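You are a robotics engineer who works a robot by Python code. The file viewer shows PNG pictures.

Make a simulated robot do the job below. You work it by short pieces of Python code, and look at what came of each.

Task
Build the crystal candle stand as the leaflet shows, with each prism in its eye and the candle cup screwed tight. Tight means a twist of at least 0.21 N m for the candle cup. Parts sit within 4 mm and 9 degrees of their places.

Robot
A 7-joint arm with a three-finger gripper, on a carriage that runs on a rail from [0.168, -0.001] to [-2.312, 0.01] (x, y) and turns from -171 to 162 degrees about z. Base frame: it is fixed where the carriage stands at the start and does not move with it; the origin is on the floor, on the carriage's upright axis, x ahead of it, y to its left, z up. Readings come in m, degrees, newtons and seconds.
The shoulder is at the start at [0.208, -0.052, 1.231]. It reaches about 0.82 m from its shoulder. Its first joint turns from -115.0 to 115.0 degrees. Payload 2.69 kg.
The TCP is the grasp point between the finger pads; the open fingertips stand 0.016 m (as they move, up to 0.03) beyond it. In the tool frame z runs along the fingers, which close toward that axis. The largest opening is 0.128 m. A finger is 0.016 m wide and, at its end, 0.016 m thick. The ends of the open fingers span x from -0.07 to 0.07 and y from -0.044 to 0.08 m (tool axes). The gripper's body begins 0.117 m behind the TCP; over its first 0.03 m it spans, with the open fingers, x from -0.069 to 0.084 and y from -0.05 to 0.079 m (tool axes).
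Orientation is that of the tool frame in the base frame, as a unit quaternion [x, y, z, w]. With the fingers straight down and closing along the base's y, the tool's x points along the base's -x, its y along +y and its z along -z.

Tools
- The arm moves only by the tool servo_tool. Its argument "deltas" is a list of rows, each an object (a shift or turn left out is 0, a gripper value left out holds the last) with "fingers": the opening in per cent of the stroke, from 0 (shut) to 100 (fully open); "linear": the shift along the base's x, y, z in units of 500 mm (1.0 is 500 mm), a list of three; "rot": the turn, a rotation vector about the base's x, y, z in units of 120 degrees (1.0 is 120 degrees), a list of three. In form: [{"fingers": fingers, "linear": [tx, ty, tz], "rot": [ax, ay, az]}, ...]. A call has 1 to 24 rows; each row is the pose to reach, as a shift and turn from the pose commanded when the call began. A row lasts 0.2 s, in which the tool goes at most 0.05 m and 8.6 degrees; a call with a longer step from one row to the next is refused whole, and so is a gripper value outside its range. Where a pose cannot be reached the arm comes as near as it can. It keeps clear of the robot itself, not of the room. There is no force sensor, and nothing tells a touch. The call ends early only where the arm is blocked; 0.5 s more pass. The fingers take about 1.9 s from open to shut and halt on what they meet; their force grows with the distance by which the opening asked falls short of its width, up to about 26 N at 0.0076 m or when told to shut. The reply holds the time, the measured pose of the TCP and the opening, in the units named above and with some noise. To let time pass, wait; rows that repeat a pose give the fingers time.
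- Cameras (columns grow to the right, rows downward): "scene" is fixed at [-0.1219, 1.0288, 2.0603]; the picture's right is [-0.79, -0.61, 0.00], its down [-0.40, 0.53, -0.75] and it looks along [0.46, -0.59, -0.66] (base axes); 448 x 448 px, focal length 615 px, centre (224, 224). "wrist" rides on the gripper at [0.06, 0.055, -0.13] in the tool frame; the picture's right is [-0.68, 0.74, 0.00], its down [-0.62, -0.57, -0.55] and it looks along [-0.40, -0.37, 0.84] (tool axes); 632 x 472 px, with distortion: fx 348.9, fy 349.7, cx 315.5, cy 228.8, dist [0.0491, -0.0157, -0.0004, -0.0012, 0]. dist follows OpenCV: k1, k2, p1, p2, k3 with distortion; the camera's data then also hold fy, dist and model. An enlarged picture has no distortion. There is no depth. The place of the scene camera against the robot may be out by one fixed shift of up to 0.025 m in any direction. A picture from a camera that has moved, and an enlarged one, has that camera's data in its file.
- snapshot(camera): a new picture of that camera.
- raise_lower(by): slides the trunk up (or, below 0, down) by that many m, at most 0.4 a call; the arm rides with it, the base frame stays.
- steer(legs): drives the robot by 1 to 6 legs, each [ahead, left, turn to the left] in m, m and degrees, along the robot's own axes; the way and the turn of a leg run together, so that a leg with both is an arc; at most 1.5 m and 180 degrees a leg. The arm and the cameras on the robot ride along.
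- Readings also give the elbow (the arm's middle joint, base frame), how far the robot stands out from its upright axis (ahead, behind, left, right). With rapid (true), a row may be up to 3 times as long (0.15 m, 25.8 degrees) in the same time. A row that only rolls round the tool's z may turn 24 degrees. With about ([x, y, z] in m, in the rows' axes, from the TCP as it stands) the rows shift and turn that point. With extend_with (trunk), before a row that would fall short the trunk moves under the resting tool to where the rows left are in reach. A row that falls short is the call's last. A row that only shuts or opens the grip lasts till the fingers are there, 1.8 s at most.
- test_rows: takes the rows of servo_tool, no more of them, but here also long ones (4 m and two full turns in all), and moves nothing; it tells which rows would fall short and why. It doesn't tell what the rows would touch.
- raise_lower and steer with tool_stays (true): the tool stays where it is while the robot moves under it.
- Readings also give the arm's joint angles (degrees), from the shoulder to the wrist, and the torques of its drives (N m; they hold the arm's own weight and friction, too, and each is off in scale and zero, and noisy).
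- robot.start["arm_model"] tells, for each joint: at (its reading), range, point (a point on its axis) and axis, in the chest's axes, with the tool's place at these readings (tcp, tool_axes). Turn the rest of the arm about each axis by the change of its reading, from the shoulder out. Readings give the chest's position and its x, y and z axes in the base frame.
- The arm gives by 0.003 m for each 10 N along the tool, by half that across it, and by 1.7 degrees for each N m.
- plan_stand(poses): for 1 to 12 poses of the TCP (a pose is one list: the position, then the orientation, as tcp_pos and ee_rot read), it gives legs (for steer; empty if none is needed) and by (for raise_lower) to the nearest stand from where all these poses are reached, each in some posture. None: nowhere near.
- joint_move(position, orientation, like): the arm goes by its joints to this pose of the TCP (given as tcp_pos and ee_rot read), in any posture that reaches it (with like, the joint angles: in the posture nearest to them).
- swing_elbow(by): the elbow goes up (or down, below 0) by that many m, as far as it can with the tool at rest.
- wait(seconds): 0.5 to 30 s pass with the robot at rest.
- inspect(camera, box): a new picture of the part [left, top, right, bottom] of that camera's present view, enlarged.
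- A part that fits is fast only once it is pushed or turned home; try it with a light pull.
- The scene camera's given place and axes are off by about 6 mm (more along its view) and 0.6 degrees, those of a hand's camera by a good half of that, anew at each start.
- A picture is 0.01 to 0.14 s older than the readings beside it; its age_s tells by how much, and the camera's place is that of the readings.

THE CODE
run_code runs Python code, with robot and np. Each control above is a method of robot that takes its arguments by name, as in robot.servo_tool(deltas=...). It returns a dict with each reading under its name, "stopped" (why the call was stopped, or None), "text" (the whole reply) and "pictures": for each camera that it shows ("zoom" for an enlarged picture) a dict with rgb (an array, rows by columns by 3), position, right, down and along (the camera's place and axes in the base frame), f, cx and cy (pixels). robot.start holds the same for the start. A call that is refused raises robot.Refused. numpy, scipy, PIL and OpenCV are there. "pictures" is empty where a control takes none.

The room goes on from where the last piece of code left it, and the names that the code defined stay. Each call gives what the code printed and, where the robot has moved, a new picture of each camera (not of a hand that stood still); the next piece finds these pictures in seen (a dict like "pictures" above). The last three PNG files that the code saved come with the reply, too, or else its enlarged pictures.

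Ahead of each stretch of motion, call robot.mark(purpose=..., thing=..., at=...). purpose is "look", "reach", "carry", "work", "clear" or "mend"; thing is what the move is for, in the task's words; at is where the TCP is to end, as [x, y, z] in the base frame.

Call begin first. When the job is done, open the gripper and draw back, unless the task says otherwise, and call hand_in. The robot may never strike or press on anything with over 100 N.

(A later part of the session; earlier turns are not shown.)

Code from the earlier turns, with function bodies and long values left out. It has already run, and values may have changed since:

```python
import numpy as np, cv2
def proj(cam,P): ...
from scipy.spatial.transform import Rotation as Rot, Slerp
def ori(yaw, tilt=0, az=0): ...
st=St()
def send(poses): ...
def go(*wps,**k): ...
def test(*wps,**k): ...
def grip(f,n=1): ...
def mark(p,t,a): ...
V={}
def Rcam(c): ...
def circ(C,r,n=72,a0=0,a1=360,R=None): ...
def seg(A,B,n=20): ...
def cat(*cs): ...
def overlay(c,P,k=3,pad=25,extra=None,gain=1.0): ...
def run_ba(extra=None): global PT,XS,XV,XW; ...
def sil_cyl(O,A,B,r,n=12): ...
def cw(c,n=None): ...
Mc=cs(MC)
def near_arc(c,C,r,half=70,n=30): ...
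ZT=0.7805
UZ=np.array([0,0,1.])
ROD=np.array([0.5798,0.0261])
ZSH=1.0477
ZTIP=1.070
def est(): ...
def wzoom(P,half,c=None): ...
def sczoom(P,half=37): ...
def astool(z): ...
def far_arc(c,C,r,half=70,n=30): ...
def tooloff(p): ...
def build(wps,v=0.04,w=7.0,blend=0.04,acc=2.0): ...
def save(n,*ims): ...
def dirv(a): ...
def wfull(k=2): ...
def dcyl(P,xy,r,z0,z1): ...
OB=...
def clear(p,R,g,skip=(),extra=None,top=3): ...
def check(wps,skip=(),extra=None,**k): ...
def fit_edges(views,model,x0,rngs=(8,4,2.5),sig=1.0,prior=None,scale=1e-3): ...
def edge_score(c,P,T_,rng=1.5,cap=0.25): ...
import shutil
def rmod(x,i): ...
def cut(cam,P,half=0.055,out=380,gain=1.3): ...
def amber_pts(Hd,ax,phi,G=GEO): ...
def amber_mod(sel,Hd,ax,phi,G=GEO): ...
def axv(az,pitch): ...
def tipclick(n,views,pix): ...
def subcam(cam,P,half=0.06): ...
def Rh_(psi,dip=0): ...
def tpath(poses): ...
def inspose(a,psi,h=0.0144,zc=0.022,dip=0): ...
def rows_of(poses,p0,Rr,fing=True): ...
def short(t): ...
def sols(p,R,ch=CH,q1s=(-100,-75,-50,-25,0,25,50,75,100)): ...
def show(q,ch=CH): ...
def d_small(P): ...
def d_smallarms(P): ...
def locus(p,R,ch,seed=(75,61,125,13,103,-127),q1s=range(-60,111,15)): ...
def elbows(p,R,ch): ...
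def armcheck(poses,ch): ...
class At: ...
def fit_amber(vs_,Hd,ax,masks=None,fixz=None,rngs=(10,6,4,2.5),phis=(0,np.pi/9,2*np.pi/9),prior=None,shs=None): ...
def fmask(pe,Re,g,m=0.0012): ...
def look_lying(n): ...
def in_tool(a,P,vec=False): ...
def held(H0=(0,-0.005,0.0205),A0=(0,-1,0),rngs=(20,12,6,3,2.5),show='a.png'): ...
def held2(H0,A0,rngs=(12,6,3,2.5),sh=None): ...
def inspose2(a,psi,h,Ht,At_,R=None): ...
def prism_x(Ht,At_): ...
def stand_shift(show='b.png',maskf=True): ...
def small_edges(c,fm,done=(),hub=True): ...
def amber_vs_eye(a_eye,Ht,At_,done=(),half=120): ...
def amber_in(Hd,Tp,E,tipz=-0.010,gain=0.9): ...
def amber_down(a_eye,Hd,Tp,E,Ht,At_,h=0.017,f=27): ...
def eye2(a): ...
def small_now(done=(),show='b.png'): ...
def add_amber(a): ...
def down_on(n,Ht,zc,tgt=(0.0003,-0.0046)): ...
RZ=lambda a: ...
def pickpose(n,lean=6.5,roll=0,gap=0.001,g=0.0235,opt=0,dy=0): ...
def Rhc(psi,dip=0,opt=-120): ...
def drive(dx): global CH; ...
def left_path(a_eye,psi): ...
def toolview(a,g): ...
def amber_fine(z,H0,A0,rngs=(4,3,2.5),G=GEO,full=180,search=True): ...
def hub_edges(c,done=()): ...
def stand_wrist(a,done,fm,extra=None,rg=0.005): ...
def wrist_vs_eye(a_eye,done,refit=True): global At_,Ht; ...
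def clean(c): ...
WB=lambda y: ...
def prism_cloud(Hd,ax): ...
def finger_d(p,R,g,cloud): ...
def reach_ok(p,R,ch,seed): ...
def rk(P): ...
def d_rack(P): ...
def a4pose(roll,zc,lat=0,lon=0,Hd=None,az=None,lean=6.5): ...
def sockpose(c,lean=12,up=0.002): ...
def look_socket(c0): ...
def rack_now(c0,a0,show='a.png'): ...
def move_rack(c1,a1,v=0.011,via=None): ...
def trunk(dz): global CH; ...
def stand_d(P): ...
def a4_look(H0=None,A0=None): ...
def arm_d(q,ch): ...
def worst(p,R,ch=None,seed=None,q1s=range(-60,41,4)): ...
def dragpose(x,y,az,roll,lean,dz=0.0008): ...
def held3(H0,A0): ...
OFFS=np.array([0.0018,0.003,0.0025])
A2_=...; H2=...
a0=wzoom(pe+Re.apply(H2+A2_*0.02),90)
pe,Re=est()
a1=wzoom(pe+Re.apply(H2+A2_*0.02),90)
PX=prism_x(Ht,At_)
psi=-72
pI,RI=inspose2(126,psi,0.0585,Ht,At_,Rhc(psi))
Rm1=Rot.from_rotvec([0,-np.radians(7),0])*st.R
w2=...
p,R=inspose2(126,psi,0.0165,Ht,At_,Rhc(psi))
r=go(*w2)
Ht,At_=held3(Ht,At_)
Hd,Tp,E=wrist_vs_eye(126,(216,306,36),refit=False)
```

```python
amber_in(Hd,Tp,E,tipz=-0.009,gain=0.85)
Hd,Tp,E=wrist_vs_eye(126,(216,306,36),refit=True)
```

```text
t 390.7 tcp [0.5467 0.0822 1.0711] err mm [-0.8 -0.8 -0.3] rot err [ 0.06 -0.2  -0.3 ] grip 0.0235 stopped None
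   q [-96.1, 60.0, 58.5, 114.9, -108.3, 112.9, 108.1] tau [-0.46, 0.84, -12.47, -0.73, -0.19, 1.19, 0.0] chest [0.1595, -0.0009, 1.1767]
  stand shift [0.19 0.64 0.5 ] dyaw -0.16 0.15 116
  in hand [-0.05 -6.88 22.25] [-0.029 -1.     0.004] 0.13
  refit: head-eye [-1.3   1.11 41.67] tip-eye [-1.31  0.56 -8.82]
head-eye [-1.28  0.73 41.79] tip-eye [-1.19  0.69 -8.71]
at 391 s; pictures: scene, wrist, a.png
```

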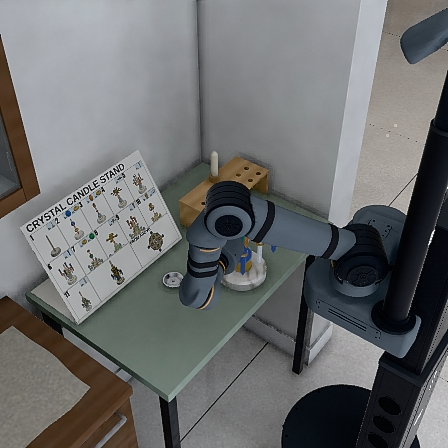

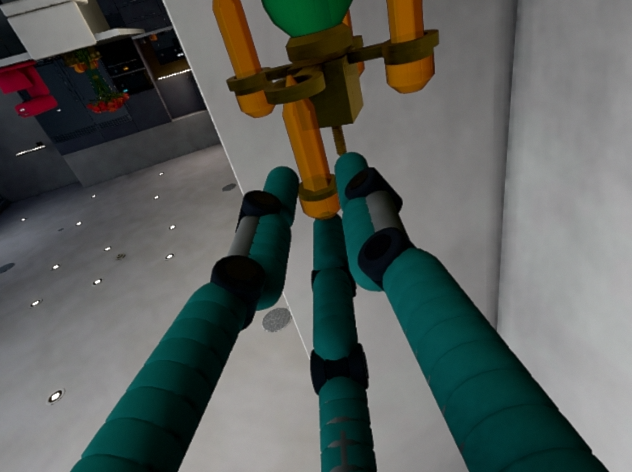

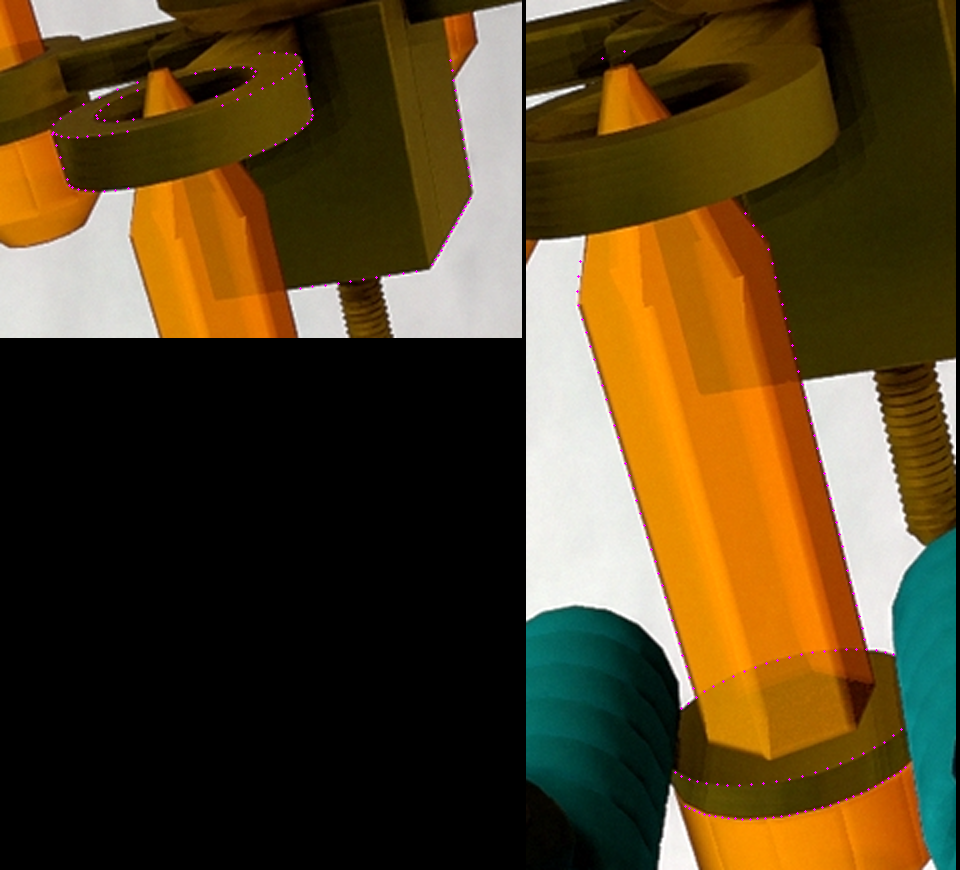

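```python
e=np.array([-0.0009,0.0002]); dz=(Hd-E)[2]-0.015
go((st.p+np.r_[-e,-0.004],None,None,0.004),(st.p+np.r_[-e,-dz],None,None,0.008),blend=0.002,acc=0.8)
Hd,Tp,E=wrist_vs_eye(126,(216,306,36),refit=False)
if np.linalg.norm((Hd-E)[:2])<0.0022 and (Hd-E)[2]<0.018:
    mark('clear','amber prism 4',st.p); send([(st.p,st.R,21.0),(st.p,st.R,28.0)])
save('b.png',np.clip(wzoom(E,130)['rgb']*1.6,0,255).astype(np.uint8))
```

```text
t 392.1 tcp [0.5488 0.0843 1.0442] err mm [ 0.4  1.5 -0.4] rot err [ 0.22 -0.11 -0.28] grip 0.0235 stopped None
   q [-95.5, 59.5, 63.7, 112.0, -107.6, 111.8, 110.9] tau [0.3, 0.84, -12.89, -0.69, -0.57, 0.93, 0.04] chest [0.1592, -0.0006, 1.1767]
  stand shift [ 0.64  0.92 -0.96] dyaw 0.96 0.07 60
head-eye [ 0.31  1.03 15.29] tip-eye [  0.3    0.99 -35.21]
t 393.0 tcp [0.5493 0.0824 1.0439] err mm [ 0.9 -0.4 -0.7] rot err [ 0.22 -0.11 -0.28] grip 0.036 stopped None
   q [-95.5, 59.6, 63.6, 112.1, -107.6, 111.7, 111.0] tau [0.01, 0.38, -12.62, -0.5, -0.22, 1.22, 0.01] chest [0.1595, -0.0009, 1.1767]
at 393 s; pictures: scene, wrist, a.png, b.png
```

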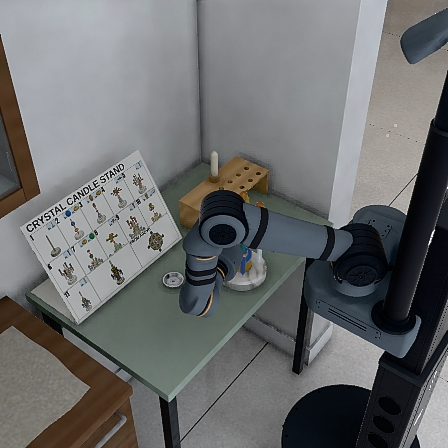

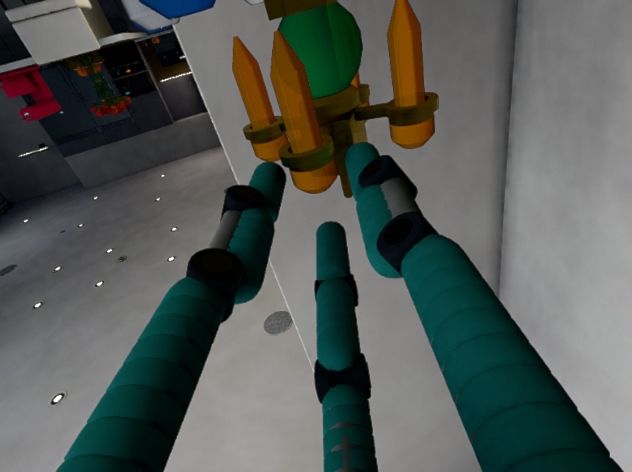

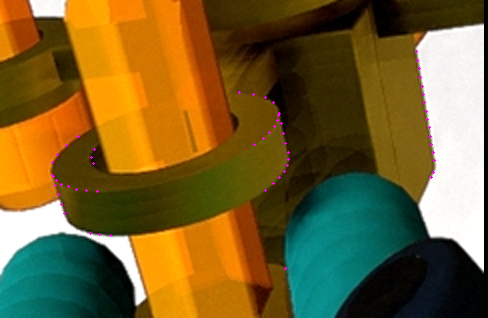

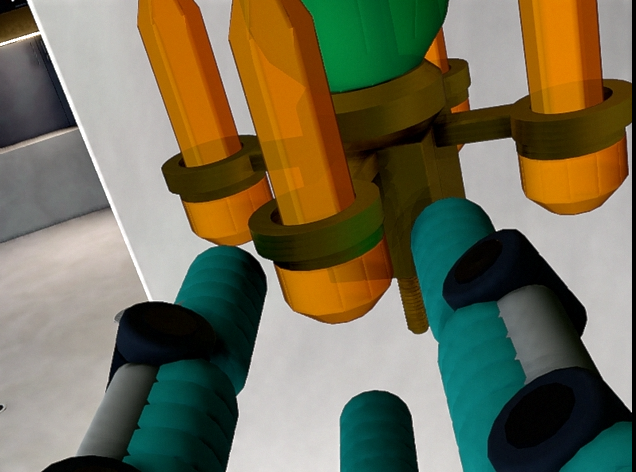

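```python
add_amber(126)
print(PT['pan'],PT['cup'])
ims=[cut(Mc,[0.7102,0.1732,0.788],0.042,620,1.2)[0],cut(cw('s8'),[0.7102,0.1732,0.788],0.05,620,2.5)[0],cut(cw('s2'),[0.7102,0.1732,0.788],0.042,620,1.6)[0]]
ims2=[cut(Mc,[0.734,-0.003,0.803],0.042,620,1.2)[0],cut(cw('s10'),[0.734,-0.003,0.803],0.05,620,1.8)[0],cut(cw('s7'),[0.734,-0.003,0.803],0.042,620,1.6)[0]]
save('a.png',np.vstack([np.hstack(ims),np.hstack(ims2)]))
save('b.png',np.clip(V['pan8']['rgb']*2.5,0,255).astype(np.uint8))
```

```text
[0.7102 0.1732 0.7844] [ 0.7344 -0.0038  0.8264]
at 393 s; pictures: a.png, b.png
```

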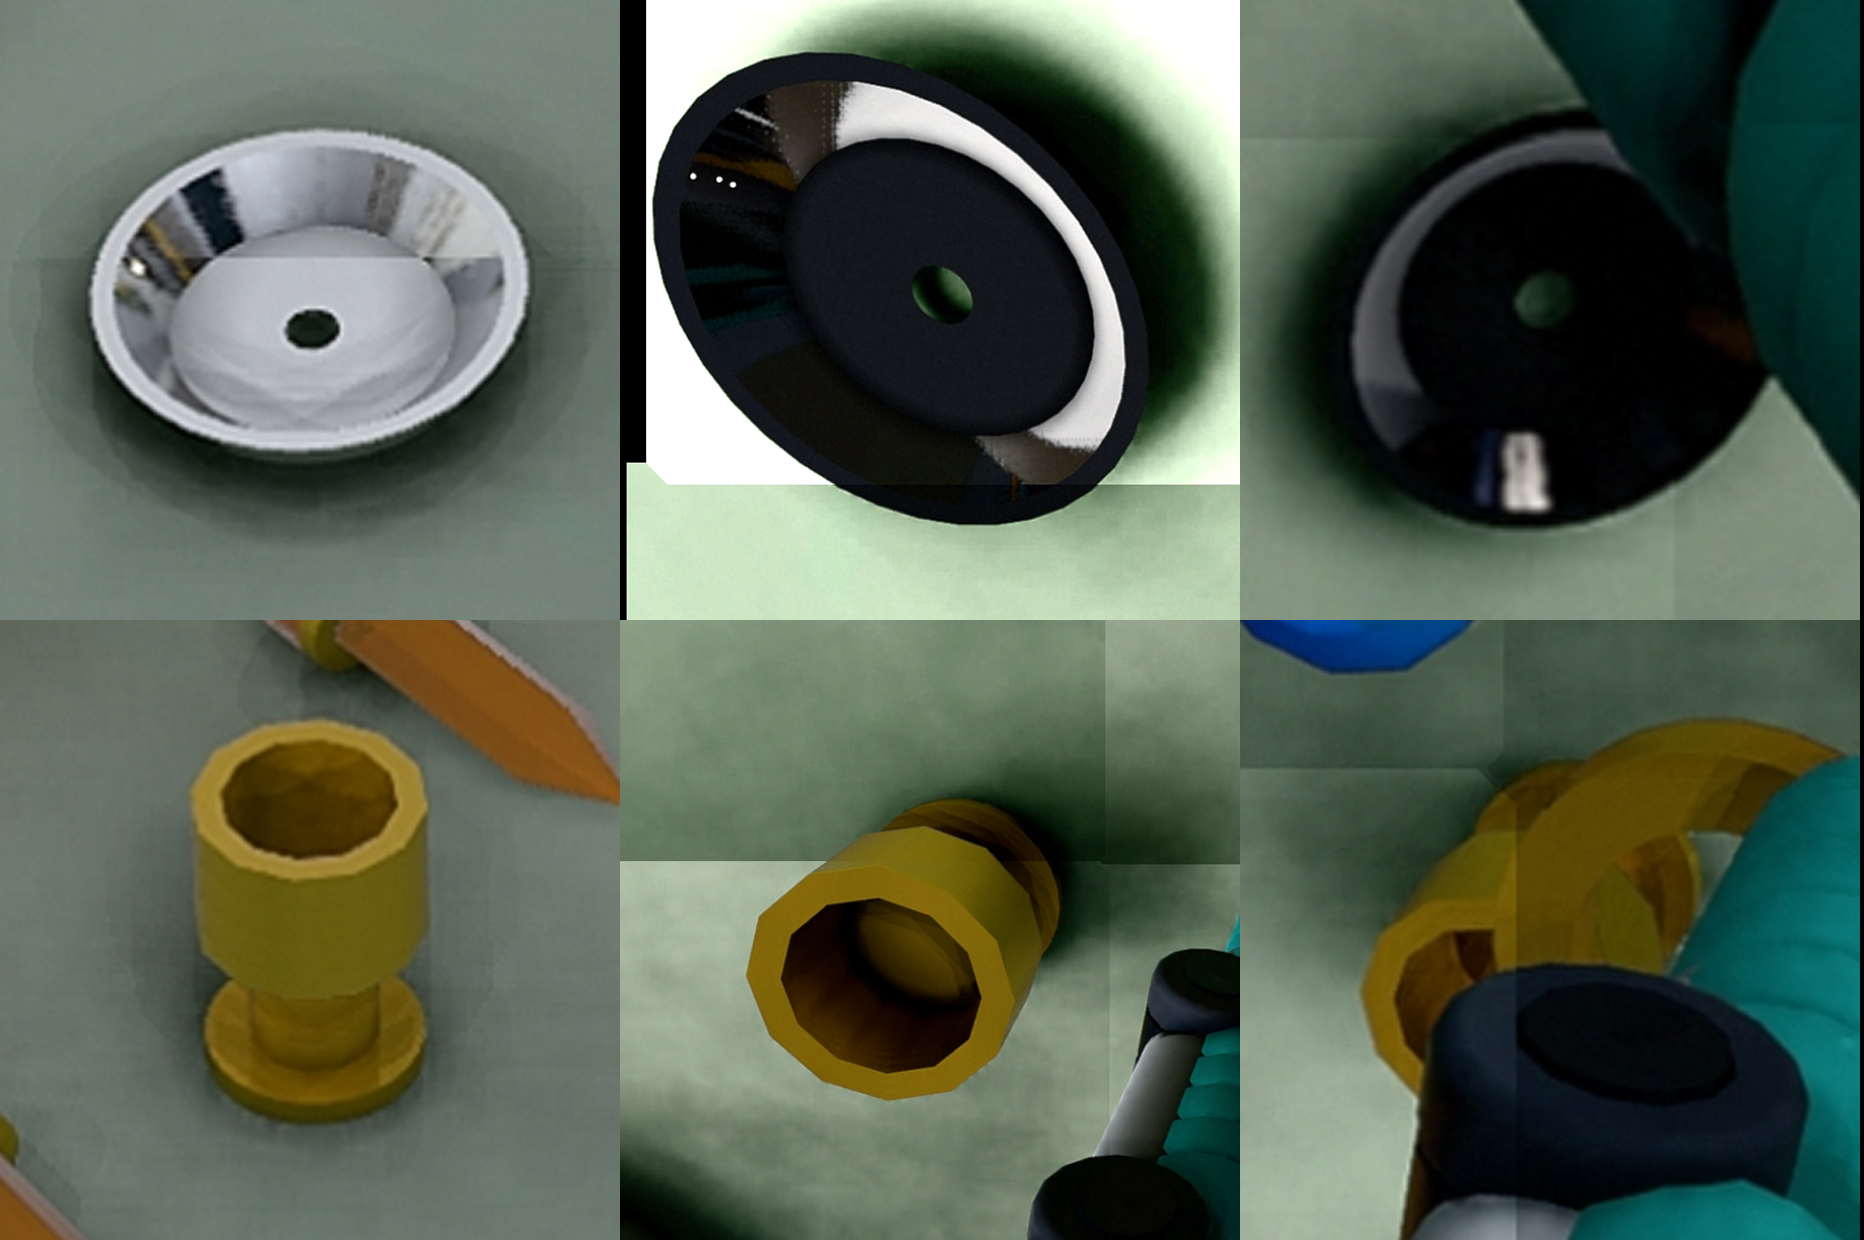

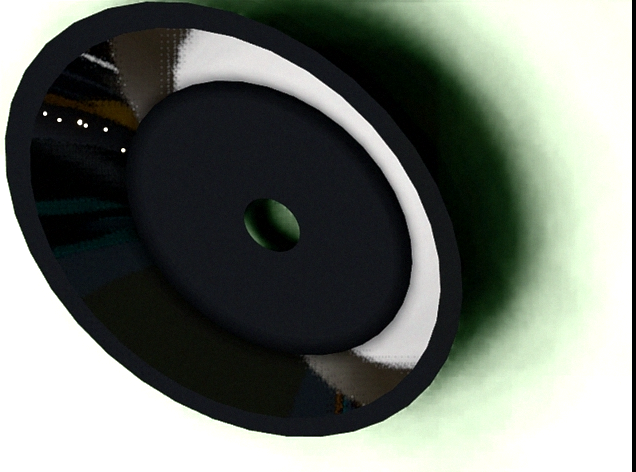

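```python
vp=[subcam(Mc,[0.7102,0.1732,0.788],0.045),clean(V['pan8'])]
def panm(x,i):
    C=np.array([x[0],x[1],0]); c=vp[i]
    out=[circ(C+UZ*x[2],x[3],60),circ(C+UZ*x[4],x[5],24)]
    out+=[circ(C+UZ*x[2],x[6],50),far_arc(c,C+UZ*x[4],x[7],100,30)] if i==0 else [near_arc(c,C+UZ*x[2],x[6],1,2),circ(C+UZ*x[2],x[6],20,-20,70),circ(C+UZ*x[4],x[7],20,-20,70)]
    return cat(*out)
best=None
for zr in (0.789,0.791,0.793):
    x,e=fit_edges(vp,panm,[0.7102,0.1732,zr,0.030,0.784,0.0036,0.027,0.0195],rngs=(8,5,3,2.5))
    print(x.round(4),round(e,2))
    if best is None or e<best[1]: best=(x,e)
XP=best[0]
ims=[overlay(vp[i],panm(XP,i)[0],4-3*i+i*0,gain=1.2+i*1.3) for i in (0,1)]
vc=[subcam(Mc,[0.734,-0.003,0.803],0.045),clean(V['cup10'])]
def gon(C,r,ph,n=12,m=4):
    V_=[C+dirv(ph+360/n*k)*r for k in range(n+1)]; return [seg(V_[k],V_[k+1],m) for k in range(n)]
def near(c,C,segs,thr=0.1):
    v=(c['position']-C)[:2]; v=v/np.linalg.norm(v); return [s for s in segs if (lambda n: n@v/np.linalg.norm(n))((s[0].mean(0)-C)[:2])>thr]
def cupm(x,i,sel=None):
    C=np.array([x[0],x[1],0]); c=vc[i]; ph=np.degrees(x[5]*100)
    out=gon(C+UZ*x[2],x[3],ph)+gon(C+UZ*x[2],x[4],ph)
    g=gon(C+UZ*x[6],x[3],ph); out+=[g[k] for k in SELC[i]]
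    out+=[near_arc(c,C+UZ*ZT,x[7],70 if i==0 else 40,24)]
    if i==0: out+=[near_arc(c,C+UZ*x[8],x[7],110,30),near_arc(c,C+UZ*x[8],x[9],70,16),sil_cyl(c['position'],C+UZ*x[8],C+UZ*(x[8]+0.008),x[9],6)]
    return cat(*out)
best=None
for ph in (0,10,20):
    x0=np.array([0.7337,-0.0032,0.8264,0.016,0.0119,np.radians(ph)/100,0.803,0.015,0.7845,0.0088]); SELC=[]
    for c in vc:
        v=(c['position']-x0[:3]); an=np.degrees(np.arctan2(v[1],v[0])); SELC.append([k for k in range(12) if np.cos(np.radians(ph+15+30*k-an))>0.4])
    x,e=fit_edges(vc,cupm,x0,rngs=(8,5,3,2.5)); print(x.round(4),np.degrees(x[5]*100).round(1),round(e,2))
    if best is None or e<best[1]: best=(x,e,SELC)
XC,_,SELC=best
save('a.png',*ims); save('b.png',*[overlay(vc[i],cupm(XC,i)[0],5-3*i,gain=1.3) for i in (0,1)])
```

```text
[0.711  0.1739 0.792  0.0287 0.7841 0.0037 0.0287 0.0188] 0.34
[0.711  0.1739 0.792  0.0287 0.7841 0.0037 0.0258 0.0188] 0.33
[0.711  0.1739 0.792  0.0287 0.7841 0.0037 0.0258 0.0188] 0.33
[ 0.7339 -0.0033  0.8269  0.016   0.0119  0.0002  0.8048  0.0146  0.7804  0.0102] 1.2 0.12
[ 0.7339 -0.0033  0.8268  0.0158  0.0118  0.001   0.8048  0.0147  0.7805  0.0102] 5.9 0.29
[ 0.7339 -0.0033  0.8268  0.0156  0.0117  0.0037  0.8047  0.0147  0.7805  0.0103] 21.4 0.25
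at 393 s; pictures: a.png, b.png
```

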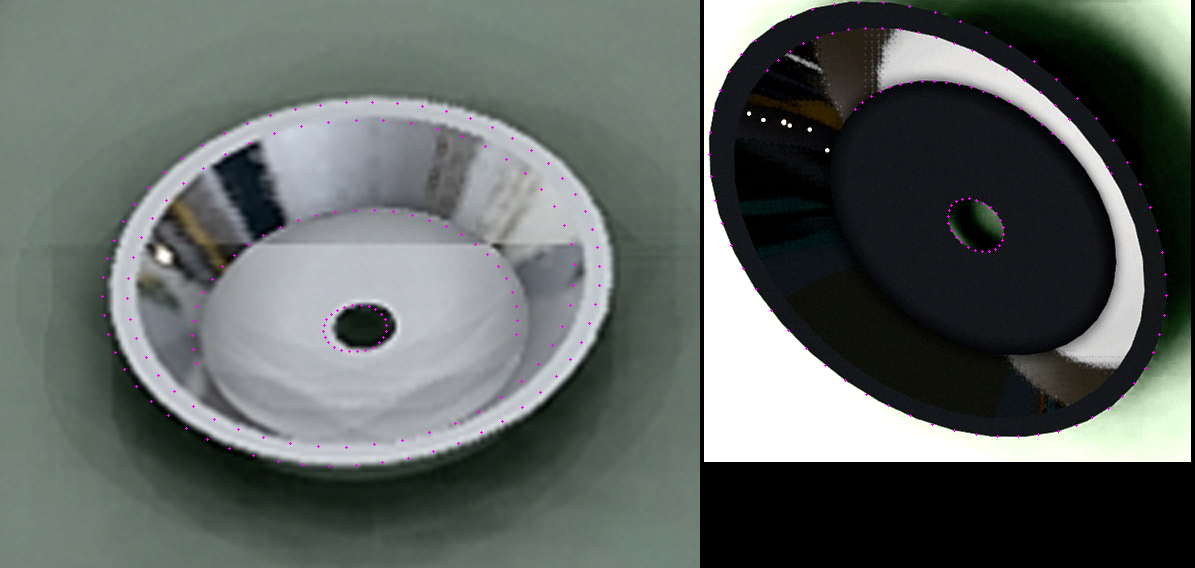

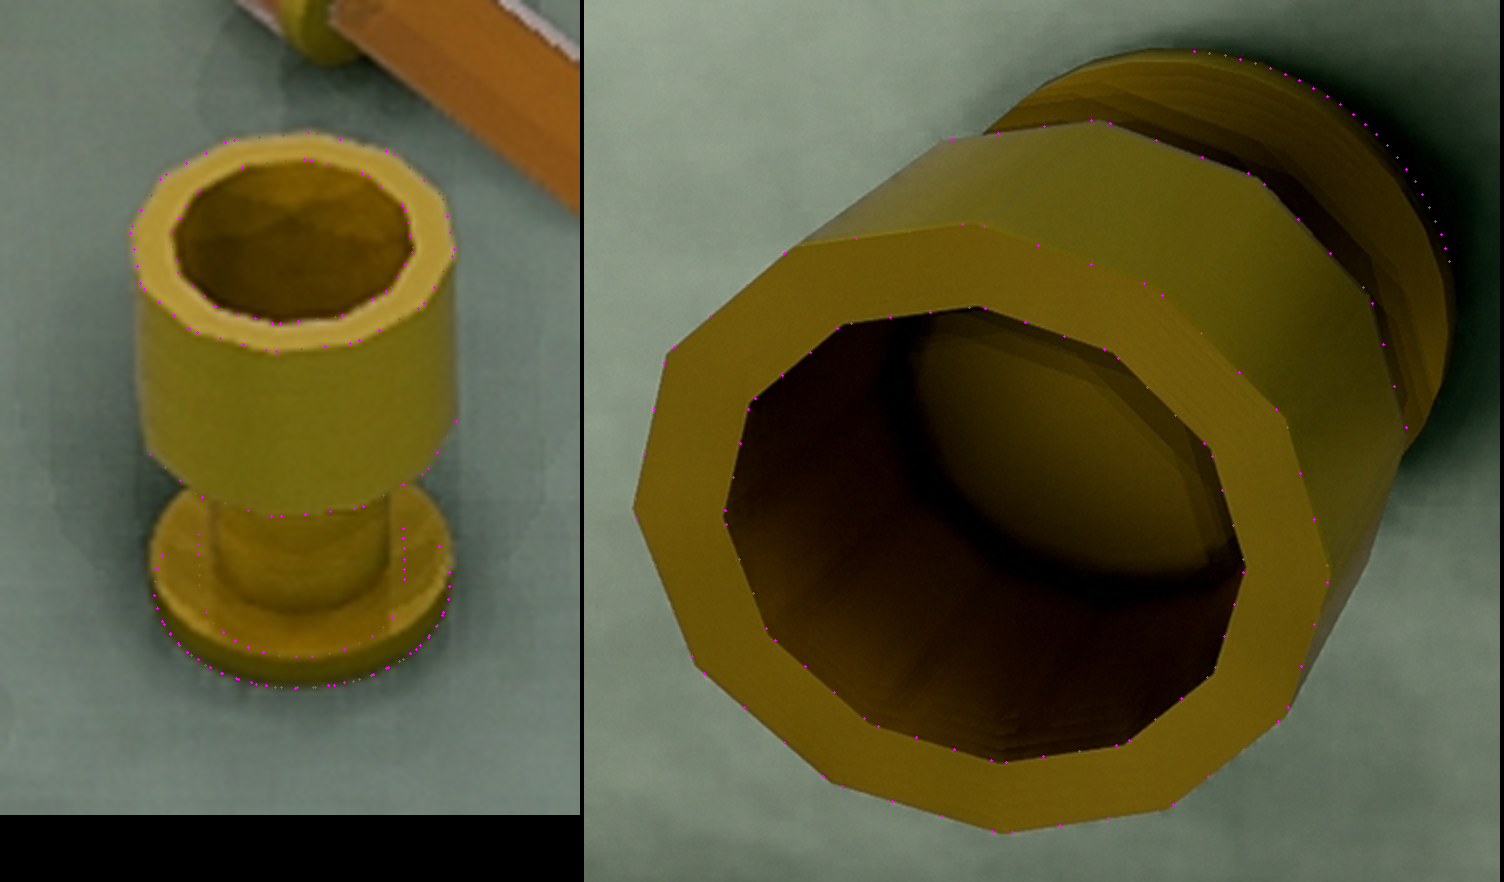

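```python
PAN=np.array([0.7103,0.1733]); CUP=np.array([0.7339,-0.0033])
OB['pan']=lambda P: dcyl(P,PAN,0.029,ZT,0.7925)
back=-st.R.apply(UZ); RPn=ori(-95); pPn=np.r_[PAN,ZT+0.0298+0.0015]
w1=[(st.p+back*0.018+[0,0,0.006],None,32,0.012,0.006),(st.p+back*0.05+[0.01,0,0.03],Rhc(-72,12),36,0.03)]
w2=[(np.array([0.65,0.175,1.02]),Rhc(-85,58)*RZ(18),48,None,0.05),(np.array([0.71,0.174,0.90]),RPn,54,None,0.04),(pPn+[0,0,0.025],RPn,54,0.025)]
check(w1,acc=1.0)
with At(w1[-1][0],w1[-1][1],36): check(w2+[(pPn,RPn)]); print(len(build(w2,w=8,acc=1.5)))
r=test(*(w1+w2+[(pPn,RPn)]))
if 'every row' in r['text']:
    mark('clear','amber prism 4',w1[-1][0]); go(*w1,acc=1.0)
    mark('reach','pan',pPn); r=go(*w2,w=8,acc=1.5); print(r['elbow'])
    def pan_tool(C0,tilt=False,rngs=(14,8,4,2.5),half=150):
        pe,Re=est(); a=wzoom(pe+Re.apply(C0),half); t=toolview(a,st.last['grip_width']); up=Re.inv().apply(UZ); Ru=Rot.align_vectors([up],[UZ])[0]
        def m0(x):
            Rr=(Rot.from_rotvec([x[3]*30,x[4]*30,0]) if tilt else Rot.identity())*Ru; C=np.array(x[:3]); n=Rr.apply(UZ)
            return cat(circ(C,0.0289,90,R=Rr),circ(C-n*0.0079,0.0037,30,R=Rr))
        x0=np.r_[C0,0,0]; ok=np.array([t['fm'](t,p,None) for p in m0(x0)[0]]); m=lambda x,i: tuple(q[ok] for q in m0(x))
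        _,dx,dy=max((edge_score(t,*m(x0+[dx,dy,0,0,0],0),2,0.3),dx,dy) for dx in np.arange(-0.005,0.0051,0.0005) for dy in np.arange(-0.005,0.0051,0.0005))
        x,e=fit_edges([t],m,x0+[dx,dy,0,0,0],rngs=rngs[1:],prior=lambda x:np.r_[(x[2]-C0[2])/0.002,x[3:]/0.01])
        print('pan rim centre in tool',(x[:3]*1000).round(2),'expected',(np.array(C0)*1000).round(2),'tilt',np.degrees(x[3:]*30).round(2),round(e,2))
        save('a.png',overlay(t,m(x,0)[0],2,pad=40,gain=1.8),sczoom(pe+Re.apply(C0),30)['rgb']); return x
    xp=pan_tool(tooloff(np.r_[PAN,0.792]))
    small_now((216,306,36,126)) if False else save('b.png',cv2.resize(sczoom([*ROD,1.0],45)['rgb'],None,fx=2,fy=2))
```

```text
clearance [(4.4, 'am126', 0, [0.547, 0.087, 1.046]), (6.4, 'smallarms', 0, [0.547, 0.087, 1.046])]
clearance [(2.2, 'table', 0, [0.71, 0.173, 0.812]), (6.2, 'pan', 0, [0.71, 0.173, 0.812]), (29.3, 'bigarms', 0, [0.682, 0.174, 0.957]), (36.4, 'E0', 0, [0.671, 0.175, 0.977])]
16
every row is in reach
t 394.5 tcp [0.5453 0.1286 1.0717] err mm [ 2.3 -1.7 -2.5] rot err [0.01 0.29 0.2 ] grip 0.0454 stopped None
   q [-97.5, 56.4, 49.2, 111.2, -96.7, 104.3, 99.0] tau [0.02, -0.24, -12.01, -2.29, -0.6, 1.11, -0.03] chest [0.1595, -0.001, 1.1767]
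t 398.2 tcp [0.71   0.1733 0.8376] err mm [-0.3  0.   0.8] rot err [0.1  0.4  0.38] grip 0.0684 stopped None
   q [-73.0, 70.6, 63.6, 76.9, -11.9, 46.5, 85.3] tau [-0.19, 0.73, -16.07, -4.01, -0.04, -0.1, 0.0] chest [0.1604, -0.0002, 1.1779]
[0.5363, 0.1654, 1.2726]
pan rim centre in tool [-0.51  1.39 43.44] expected [-0.72  0.76 44.34] tilt [0. 0.] 0.07
at 398 s; pictures: scene, wrist, a.png, b.png
```

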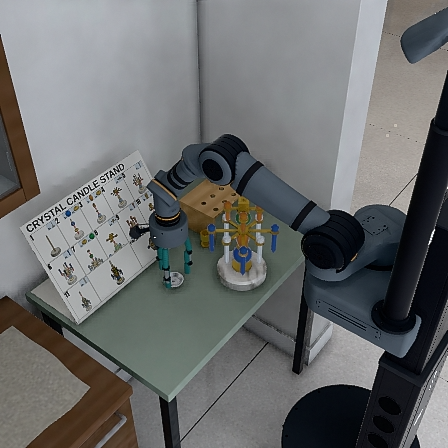

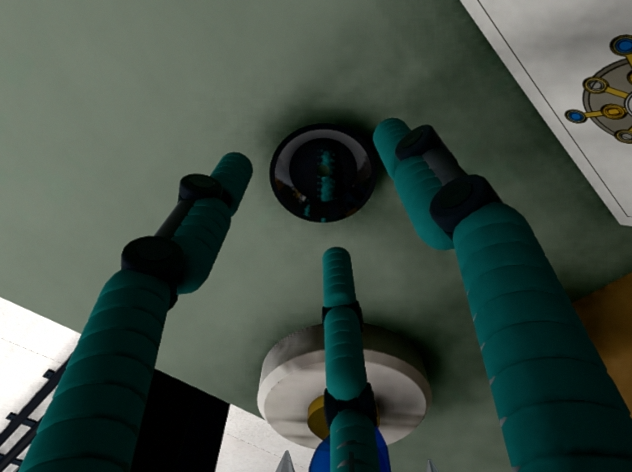

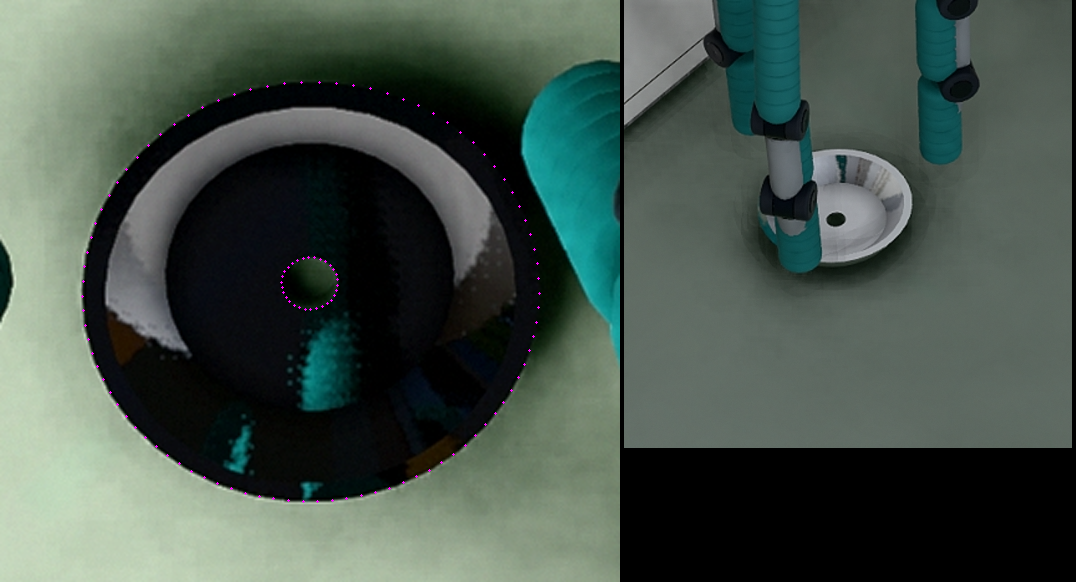

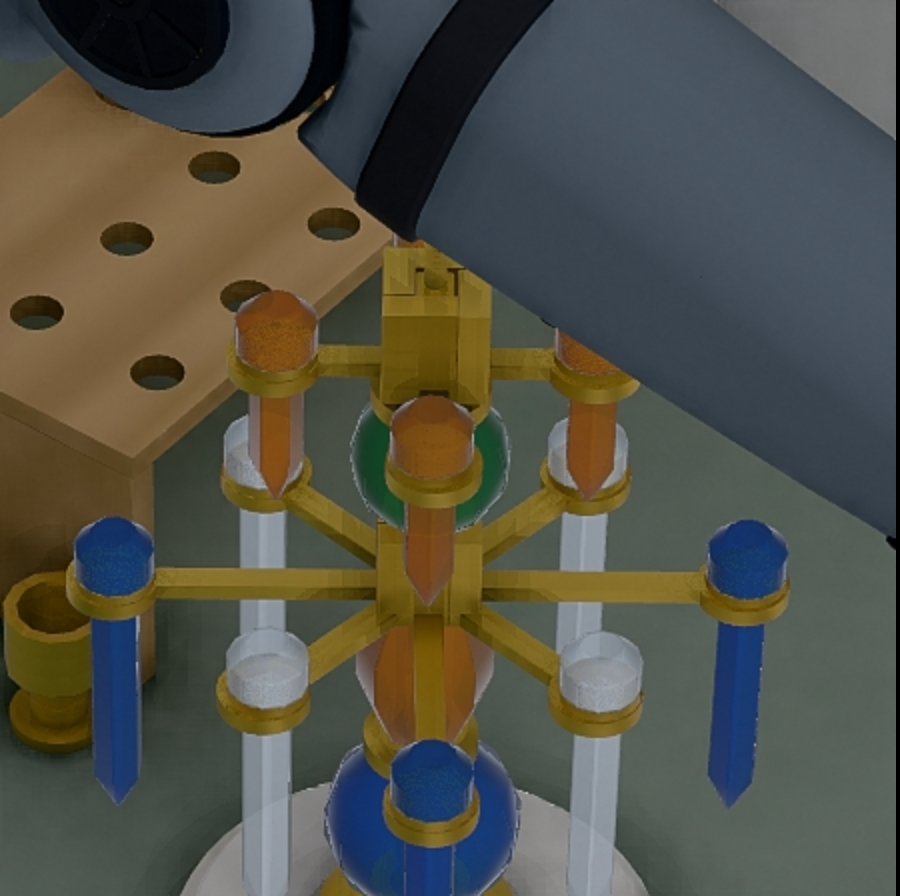

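```python
d=st.R.apply([(xp[0]-0.0003)*0.8,(xp[1]-0.0002)*0.8,0.0247]); pG=st.p+d
go((pG+[0,0,0.008],None,None,0.012),(pG,None,51,0.006),blend=0.002,acc=1.0)
grip(40)
mark('carry','pan',[*ROD,ZSH+0.031])
go((st.p+[0,0,0.03],None,None,0.015),acc=1.0)
xp=pan_tool(np.array([0.0003,0.0002,0.019]),tilt=True)
```

```text
t 399.6 tcp [0.7122 0.1726 0.8117] err mm [ 1.   0.  -0.4] rot err [ 0.18  0.48 -0.03] grip 0.0655 stopped None
   q [-72.1, 69.8, 67.4, 75.3, -11.2, 43.9, 86.2] tau [-0.54, 0.67, -16.2, -4.02, -0.02, -0.1, -0.01] chest [0.1605, -0.0003, 1.1779]
t 400.7 tcp [0.7123 0.1725 0.8118] err mm [ 1.1 -0.1 -0.3] rot err [ 0.1   0.4  -0.03] grip 0.0563 stopped None
   q [-72.1, 69.9, 67.4, 75.3, -11.2, 43.9, 86.2] tau [-0.06, 0.46, -16.09, -4.15, -0.02, -0.03, -0.01] chest [0.1605, -0.0003, 1.1779]
t 401.9 tcp [0.7123 0.1721 0.8417] err mm [ 1.1 -0.5 -0.4] rot err [ 0.18  0.48 -0.03] grip 0.0563 stopped None
   q [-72.2, 69.9, 62.8, 77.3, -12.1, 47.0, 85.4] tau [0.45, 0.11, -15.85, -4.75, -0.01, 0.07, -0.04] chest [0.1605, -0.0002, 1.1779]
pan rim centre in tool [ 0.66  0.57 18.2 ] expected [ 0.3  0.2 19. ] tilt [0.04 0.23] 0.12
at 402 s; pictures: scene, wrist, a.png
```

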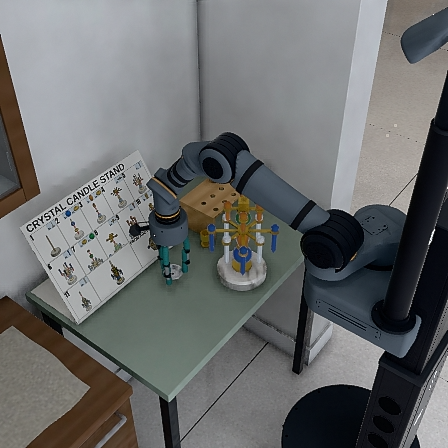

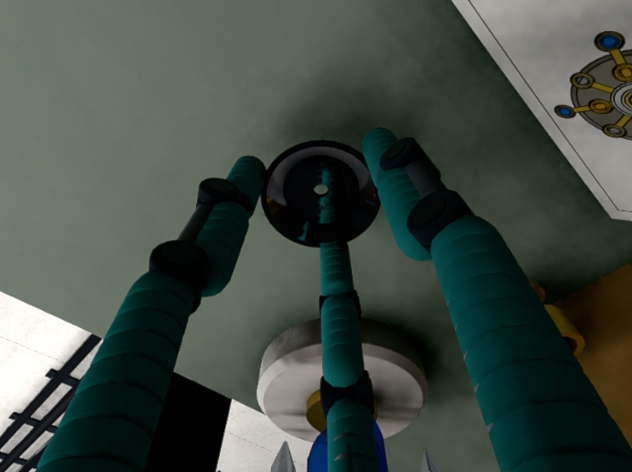

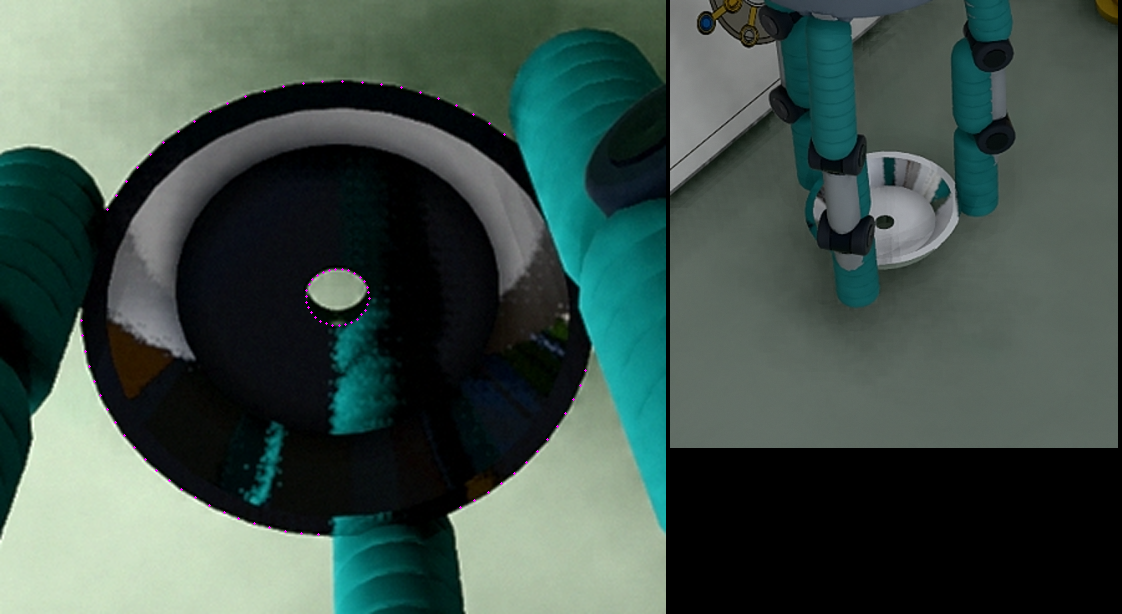

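```python
OB.pop('pan')
PANX=np.array([(0.024*np.cos(k*np.pi/8),0.024*np.sin(k*np.pi/8),0.025,0.0065,9) for k in range(16)]+[(0.012*np.cos(k*np.pi/4),0.012*np.sin(k*np.pi/4),0.0245,0.0065,9) for k in range(8)]+[(0,0,0.0245,0.0065,9)])
RH=ori(-100); pH=np.r_[ROD-RH.apply([0.0005,0.0004,0])[:2],ZTIP+0.003+0.0305]
w=[(np.array([0.695,0.155,1.0]),None,None,None,0.05),(np.array([0.64,0.093,1.125]),RH,None,None,0.04),(pH+[0,0,0.02],None,None,None,0.012),(pH,None,None,0.009)]
check(w,extra=PANX); r=test(*w)
if 'every row' in r['text']:
    r=go(*w); print(r['elbow'])
    xp=pan_tool(xp[:3],tilt=True)
    pe,Re=est(); a=wzoom(pe+Re.apply(xp[:3]+[0,0,0.009]),53); b=sczoom([*ROD,1.07],37)
    save('b.png',np.clip(a['rgb']*2.0,0,255).astype(np.uint8),cv2.resize(b['rgb'],None,fx=2,fy=2,interpolation=cv2.INTER_CUBIC))
```

```text
clearance [(2.5, 'rod', 9, [0.579, 0.026, 1.104]), (24.5, 'small', 9, [0.579, 0.026, 1.104]), (29.7, 'am36', 0, [0.657, 0.112, 1.086]), (34.7, 'bigarms', 1, [0.7, 0.16, 0.954])]
every row is in reach
t 405.3 tcp [0.5795 0.0261 1.1038] err mm [0.2 0.4 0.3] rot err [-0.05  0.41  0.18] grip 0.0563 stopped None
   q [-64.9, 86.9, 11.6, 103.2, -21.9, 77.2, 56.6] tau [-0.4, 0.43, -9.13, -5.47, -0.01, -0.05, -0.02] chest [0.1594, -0.0002, 1.1752]
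[0.3711, 0.1074, 1.4476]
pan rim centre in tool [ 0.61  0.48 18.32] expected [ 0.66  0.57 18.2 ] tilt [-0.42  0.  ] 0.1
at 405 s; pictures: scene, wrist, a.png, b.png
```

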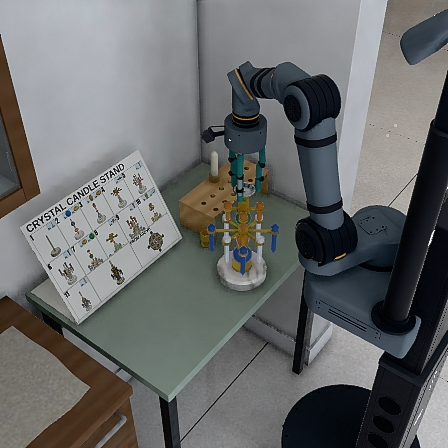

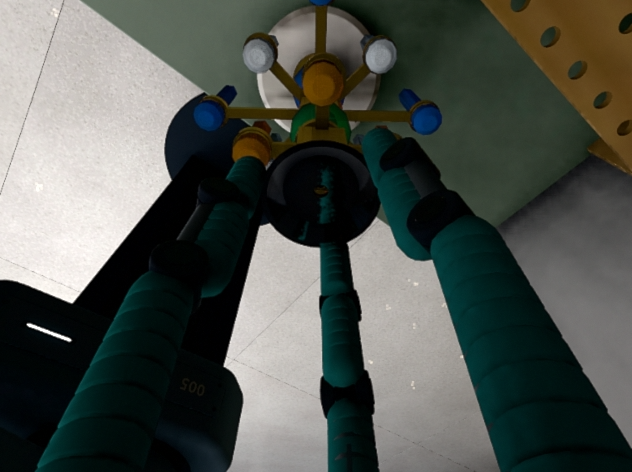

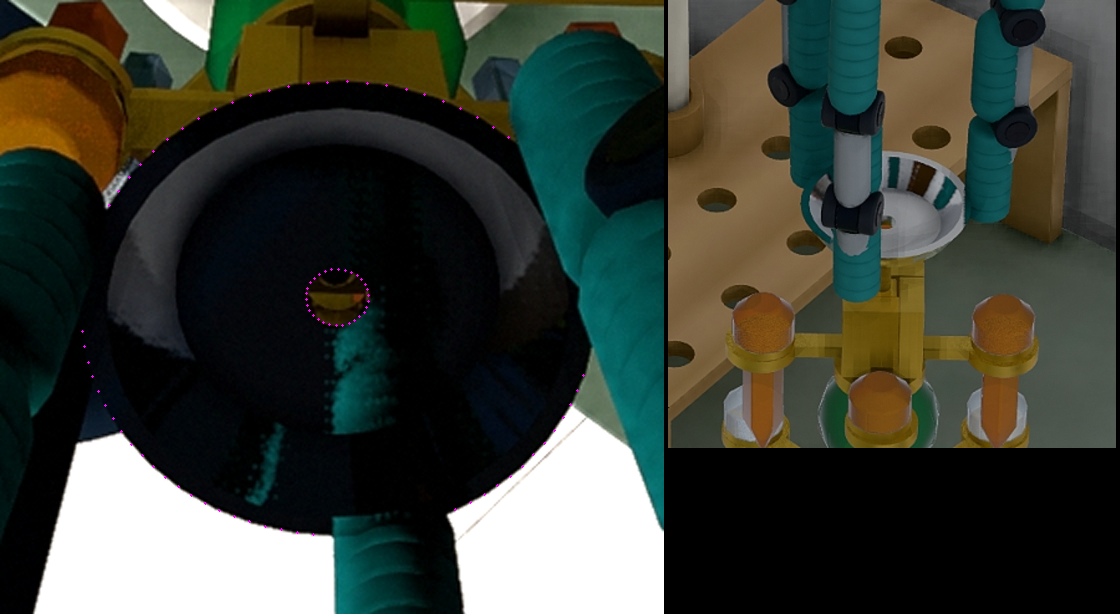

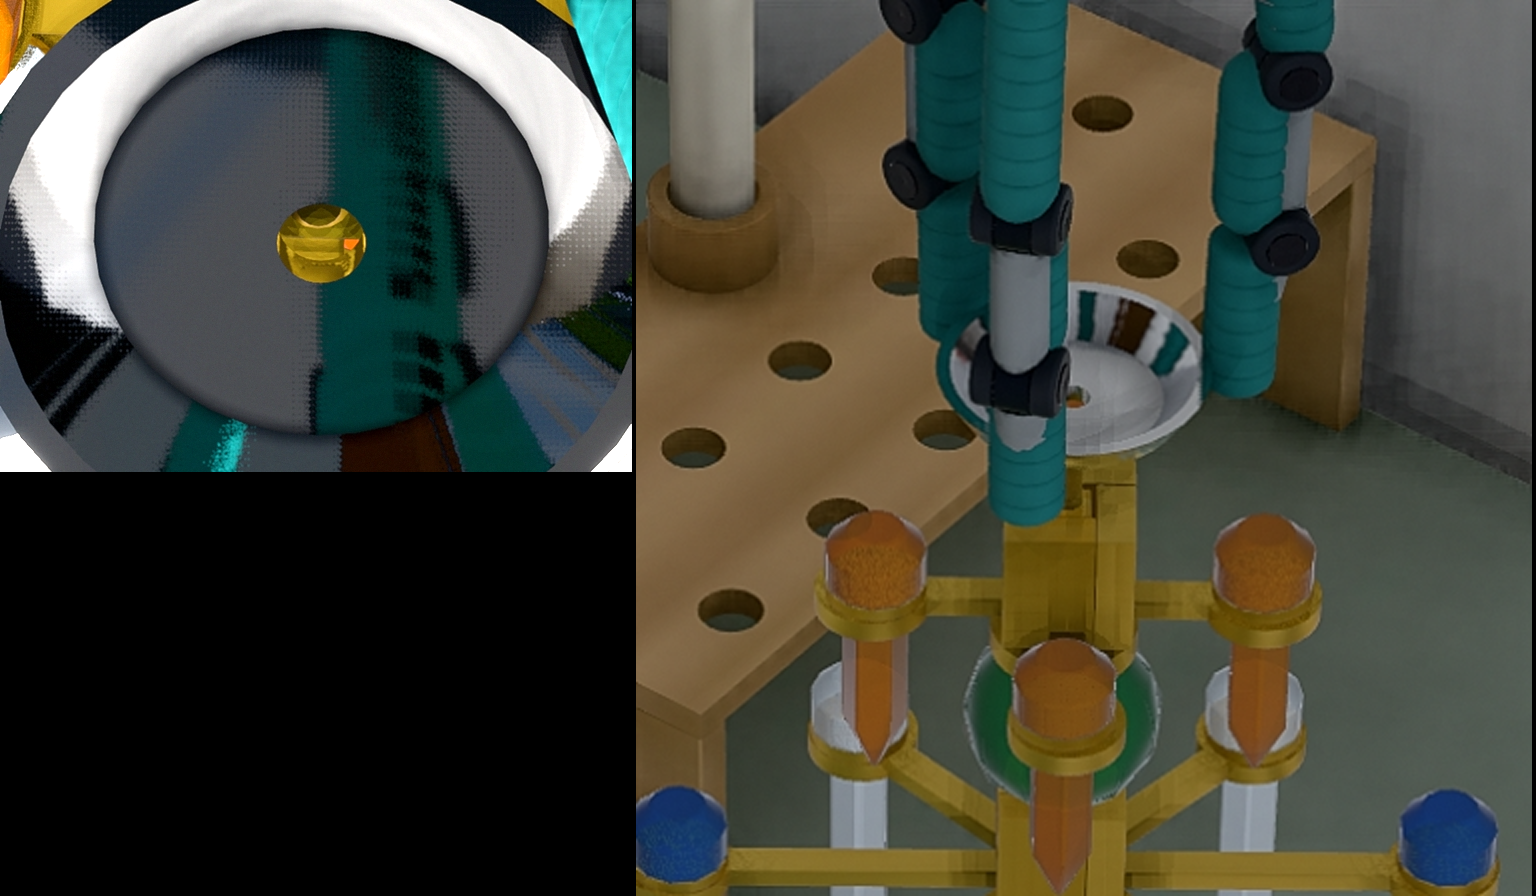

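```python
def pan_vs_stud():
    pe,Re=est(); C0=pe+Re.apply(xp[:3]); b=sczoom([*ROD,1.07],25); fm=fmask(pe,Re,st.last['grip_width'],0.002)
    m0=lambda x: cat(circ(x,0.0289,90),circ(np.array(x)-UZ*0.0079,0.0037,30),circ(x,0.026,70))
    ok=np.array([fm(b,p,None) for p in m0(C0)[0]]); m=lambda x,i: tuple(q[ok] for q in m0(x))
    _,du,dv=max((edge_score(b,*m(C0+b['right']*du+b['down']*dv,0),1.5,0.3),du,dv) for du in np.arange(-0.003,0.0031,0.0003) for dv in np.arange(-0.003,0.0031,0.0003))
    x,e=fit_edges([b],m,C0+b['right']*du+b['down']*dv,rngs=(3,2.5),prior=lambda x:np.r_[((x-C0)@b['along'])/0.0003])
    dv_=ROD-b['position'][:2]; dv_/=np.linalg.norm(dv_); u=np.array([-dv_[1],dv_[0]]); o1=(x[:2]-[0.5794,0.0259])@u
    print('scene: pan',x.round(4),round(e,2),'sideways off mm',round(o1*1000,2),'along',u.round(2))
    a=wzoom(C0-UZ*0.009,53); t=astool(a); Rw=Rcam(a)*Rcam(t).inv(); pw=a['position']-Rw.apply(t['position']); Ch=pw+Rw.apply(xp[:3])-UZ*0.0079
    xh,e1=fit_edges([a],lambda x,i: circ([x[0],x[1],Ch[2]],0.0037,40),Ch[:2],rngs=(8,4,2.5))
    an=np.degrees(np.arctan2(*(a['position'][:2]-ROD)[::-1]))+180; hv=proj(a,circ(np.r_[xh,Ch[2]],0.0034,40)[0]).astype(np.float32)
    def ms(x,i):
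        P,T_=circ([x[0],x[1],ZTIP],0.002,40); return P[oks],T_[oks]
    oks=np.array([cv2.pointPolygonTest(hv,(float(p[0]),float(p[1])),True)>0 for p in proj(a,circ([*xh,ZTIP],0.002,40)[0])])
    _,dx,dy=max((edge_score(a,*ms(xh+[dx,dy],0),1.0,0.5),dx,dy) for dx in np.arange(-0.0012,0.00121,0.0001) for dy in np.arange(-0.0012,0.00121,0.0001))
    s,e2=fit_edges([a],ms,xh+[dx,dy],rngs=(3,2)); dw=ROD-a['position'][:2]; dw/=np.linalg.norm(dw); uw=np.array([-dw[1],dw[0]])
    print('wrist: hole-stud mm',((xh-s)*1000).round(2),'hole z',Ch[2].round(4),round(e2,2)); off=np.linalg.solve([u,uw],[o1,(xh-s)@uw]); print('pan - stud mm',(off*1000).round(2))
    save('a.png',overlay(b,np.vstack([m(x,0)[0],sil_cyl(b['position'],[0.5794,0.0259,1.049],[0.5794,0.0259,1.058],0.003,8)[0]]),3,pad=40),overlay(a,np.vstack([ms(s,0)[0],circ(np.r_[xh,Ch[2]],0.0037,40)[0]]),6,pad=30,gain=2)); return off,xh-s,Ch[2]
off,offw,zh=pan_vs_stud()
```

```text
scene: pan [0.5787 0.0257 1.0845] 0.21 sideways off mm -0.66 along [0.82 0.57]
wrist: hole-stud mm [-0.13 -0.37] hole z 1.0766 0.13
pan - stud mm [-0.4  -0.58]
at 405 s; pictures: a.png
```

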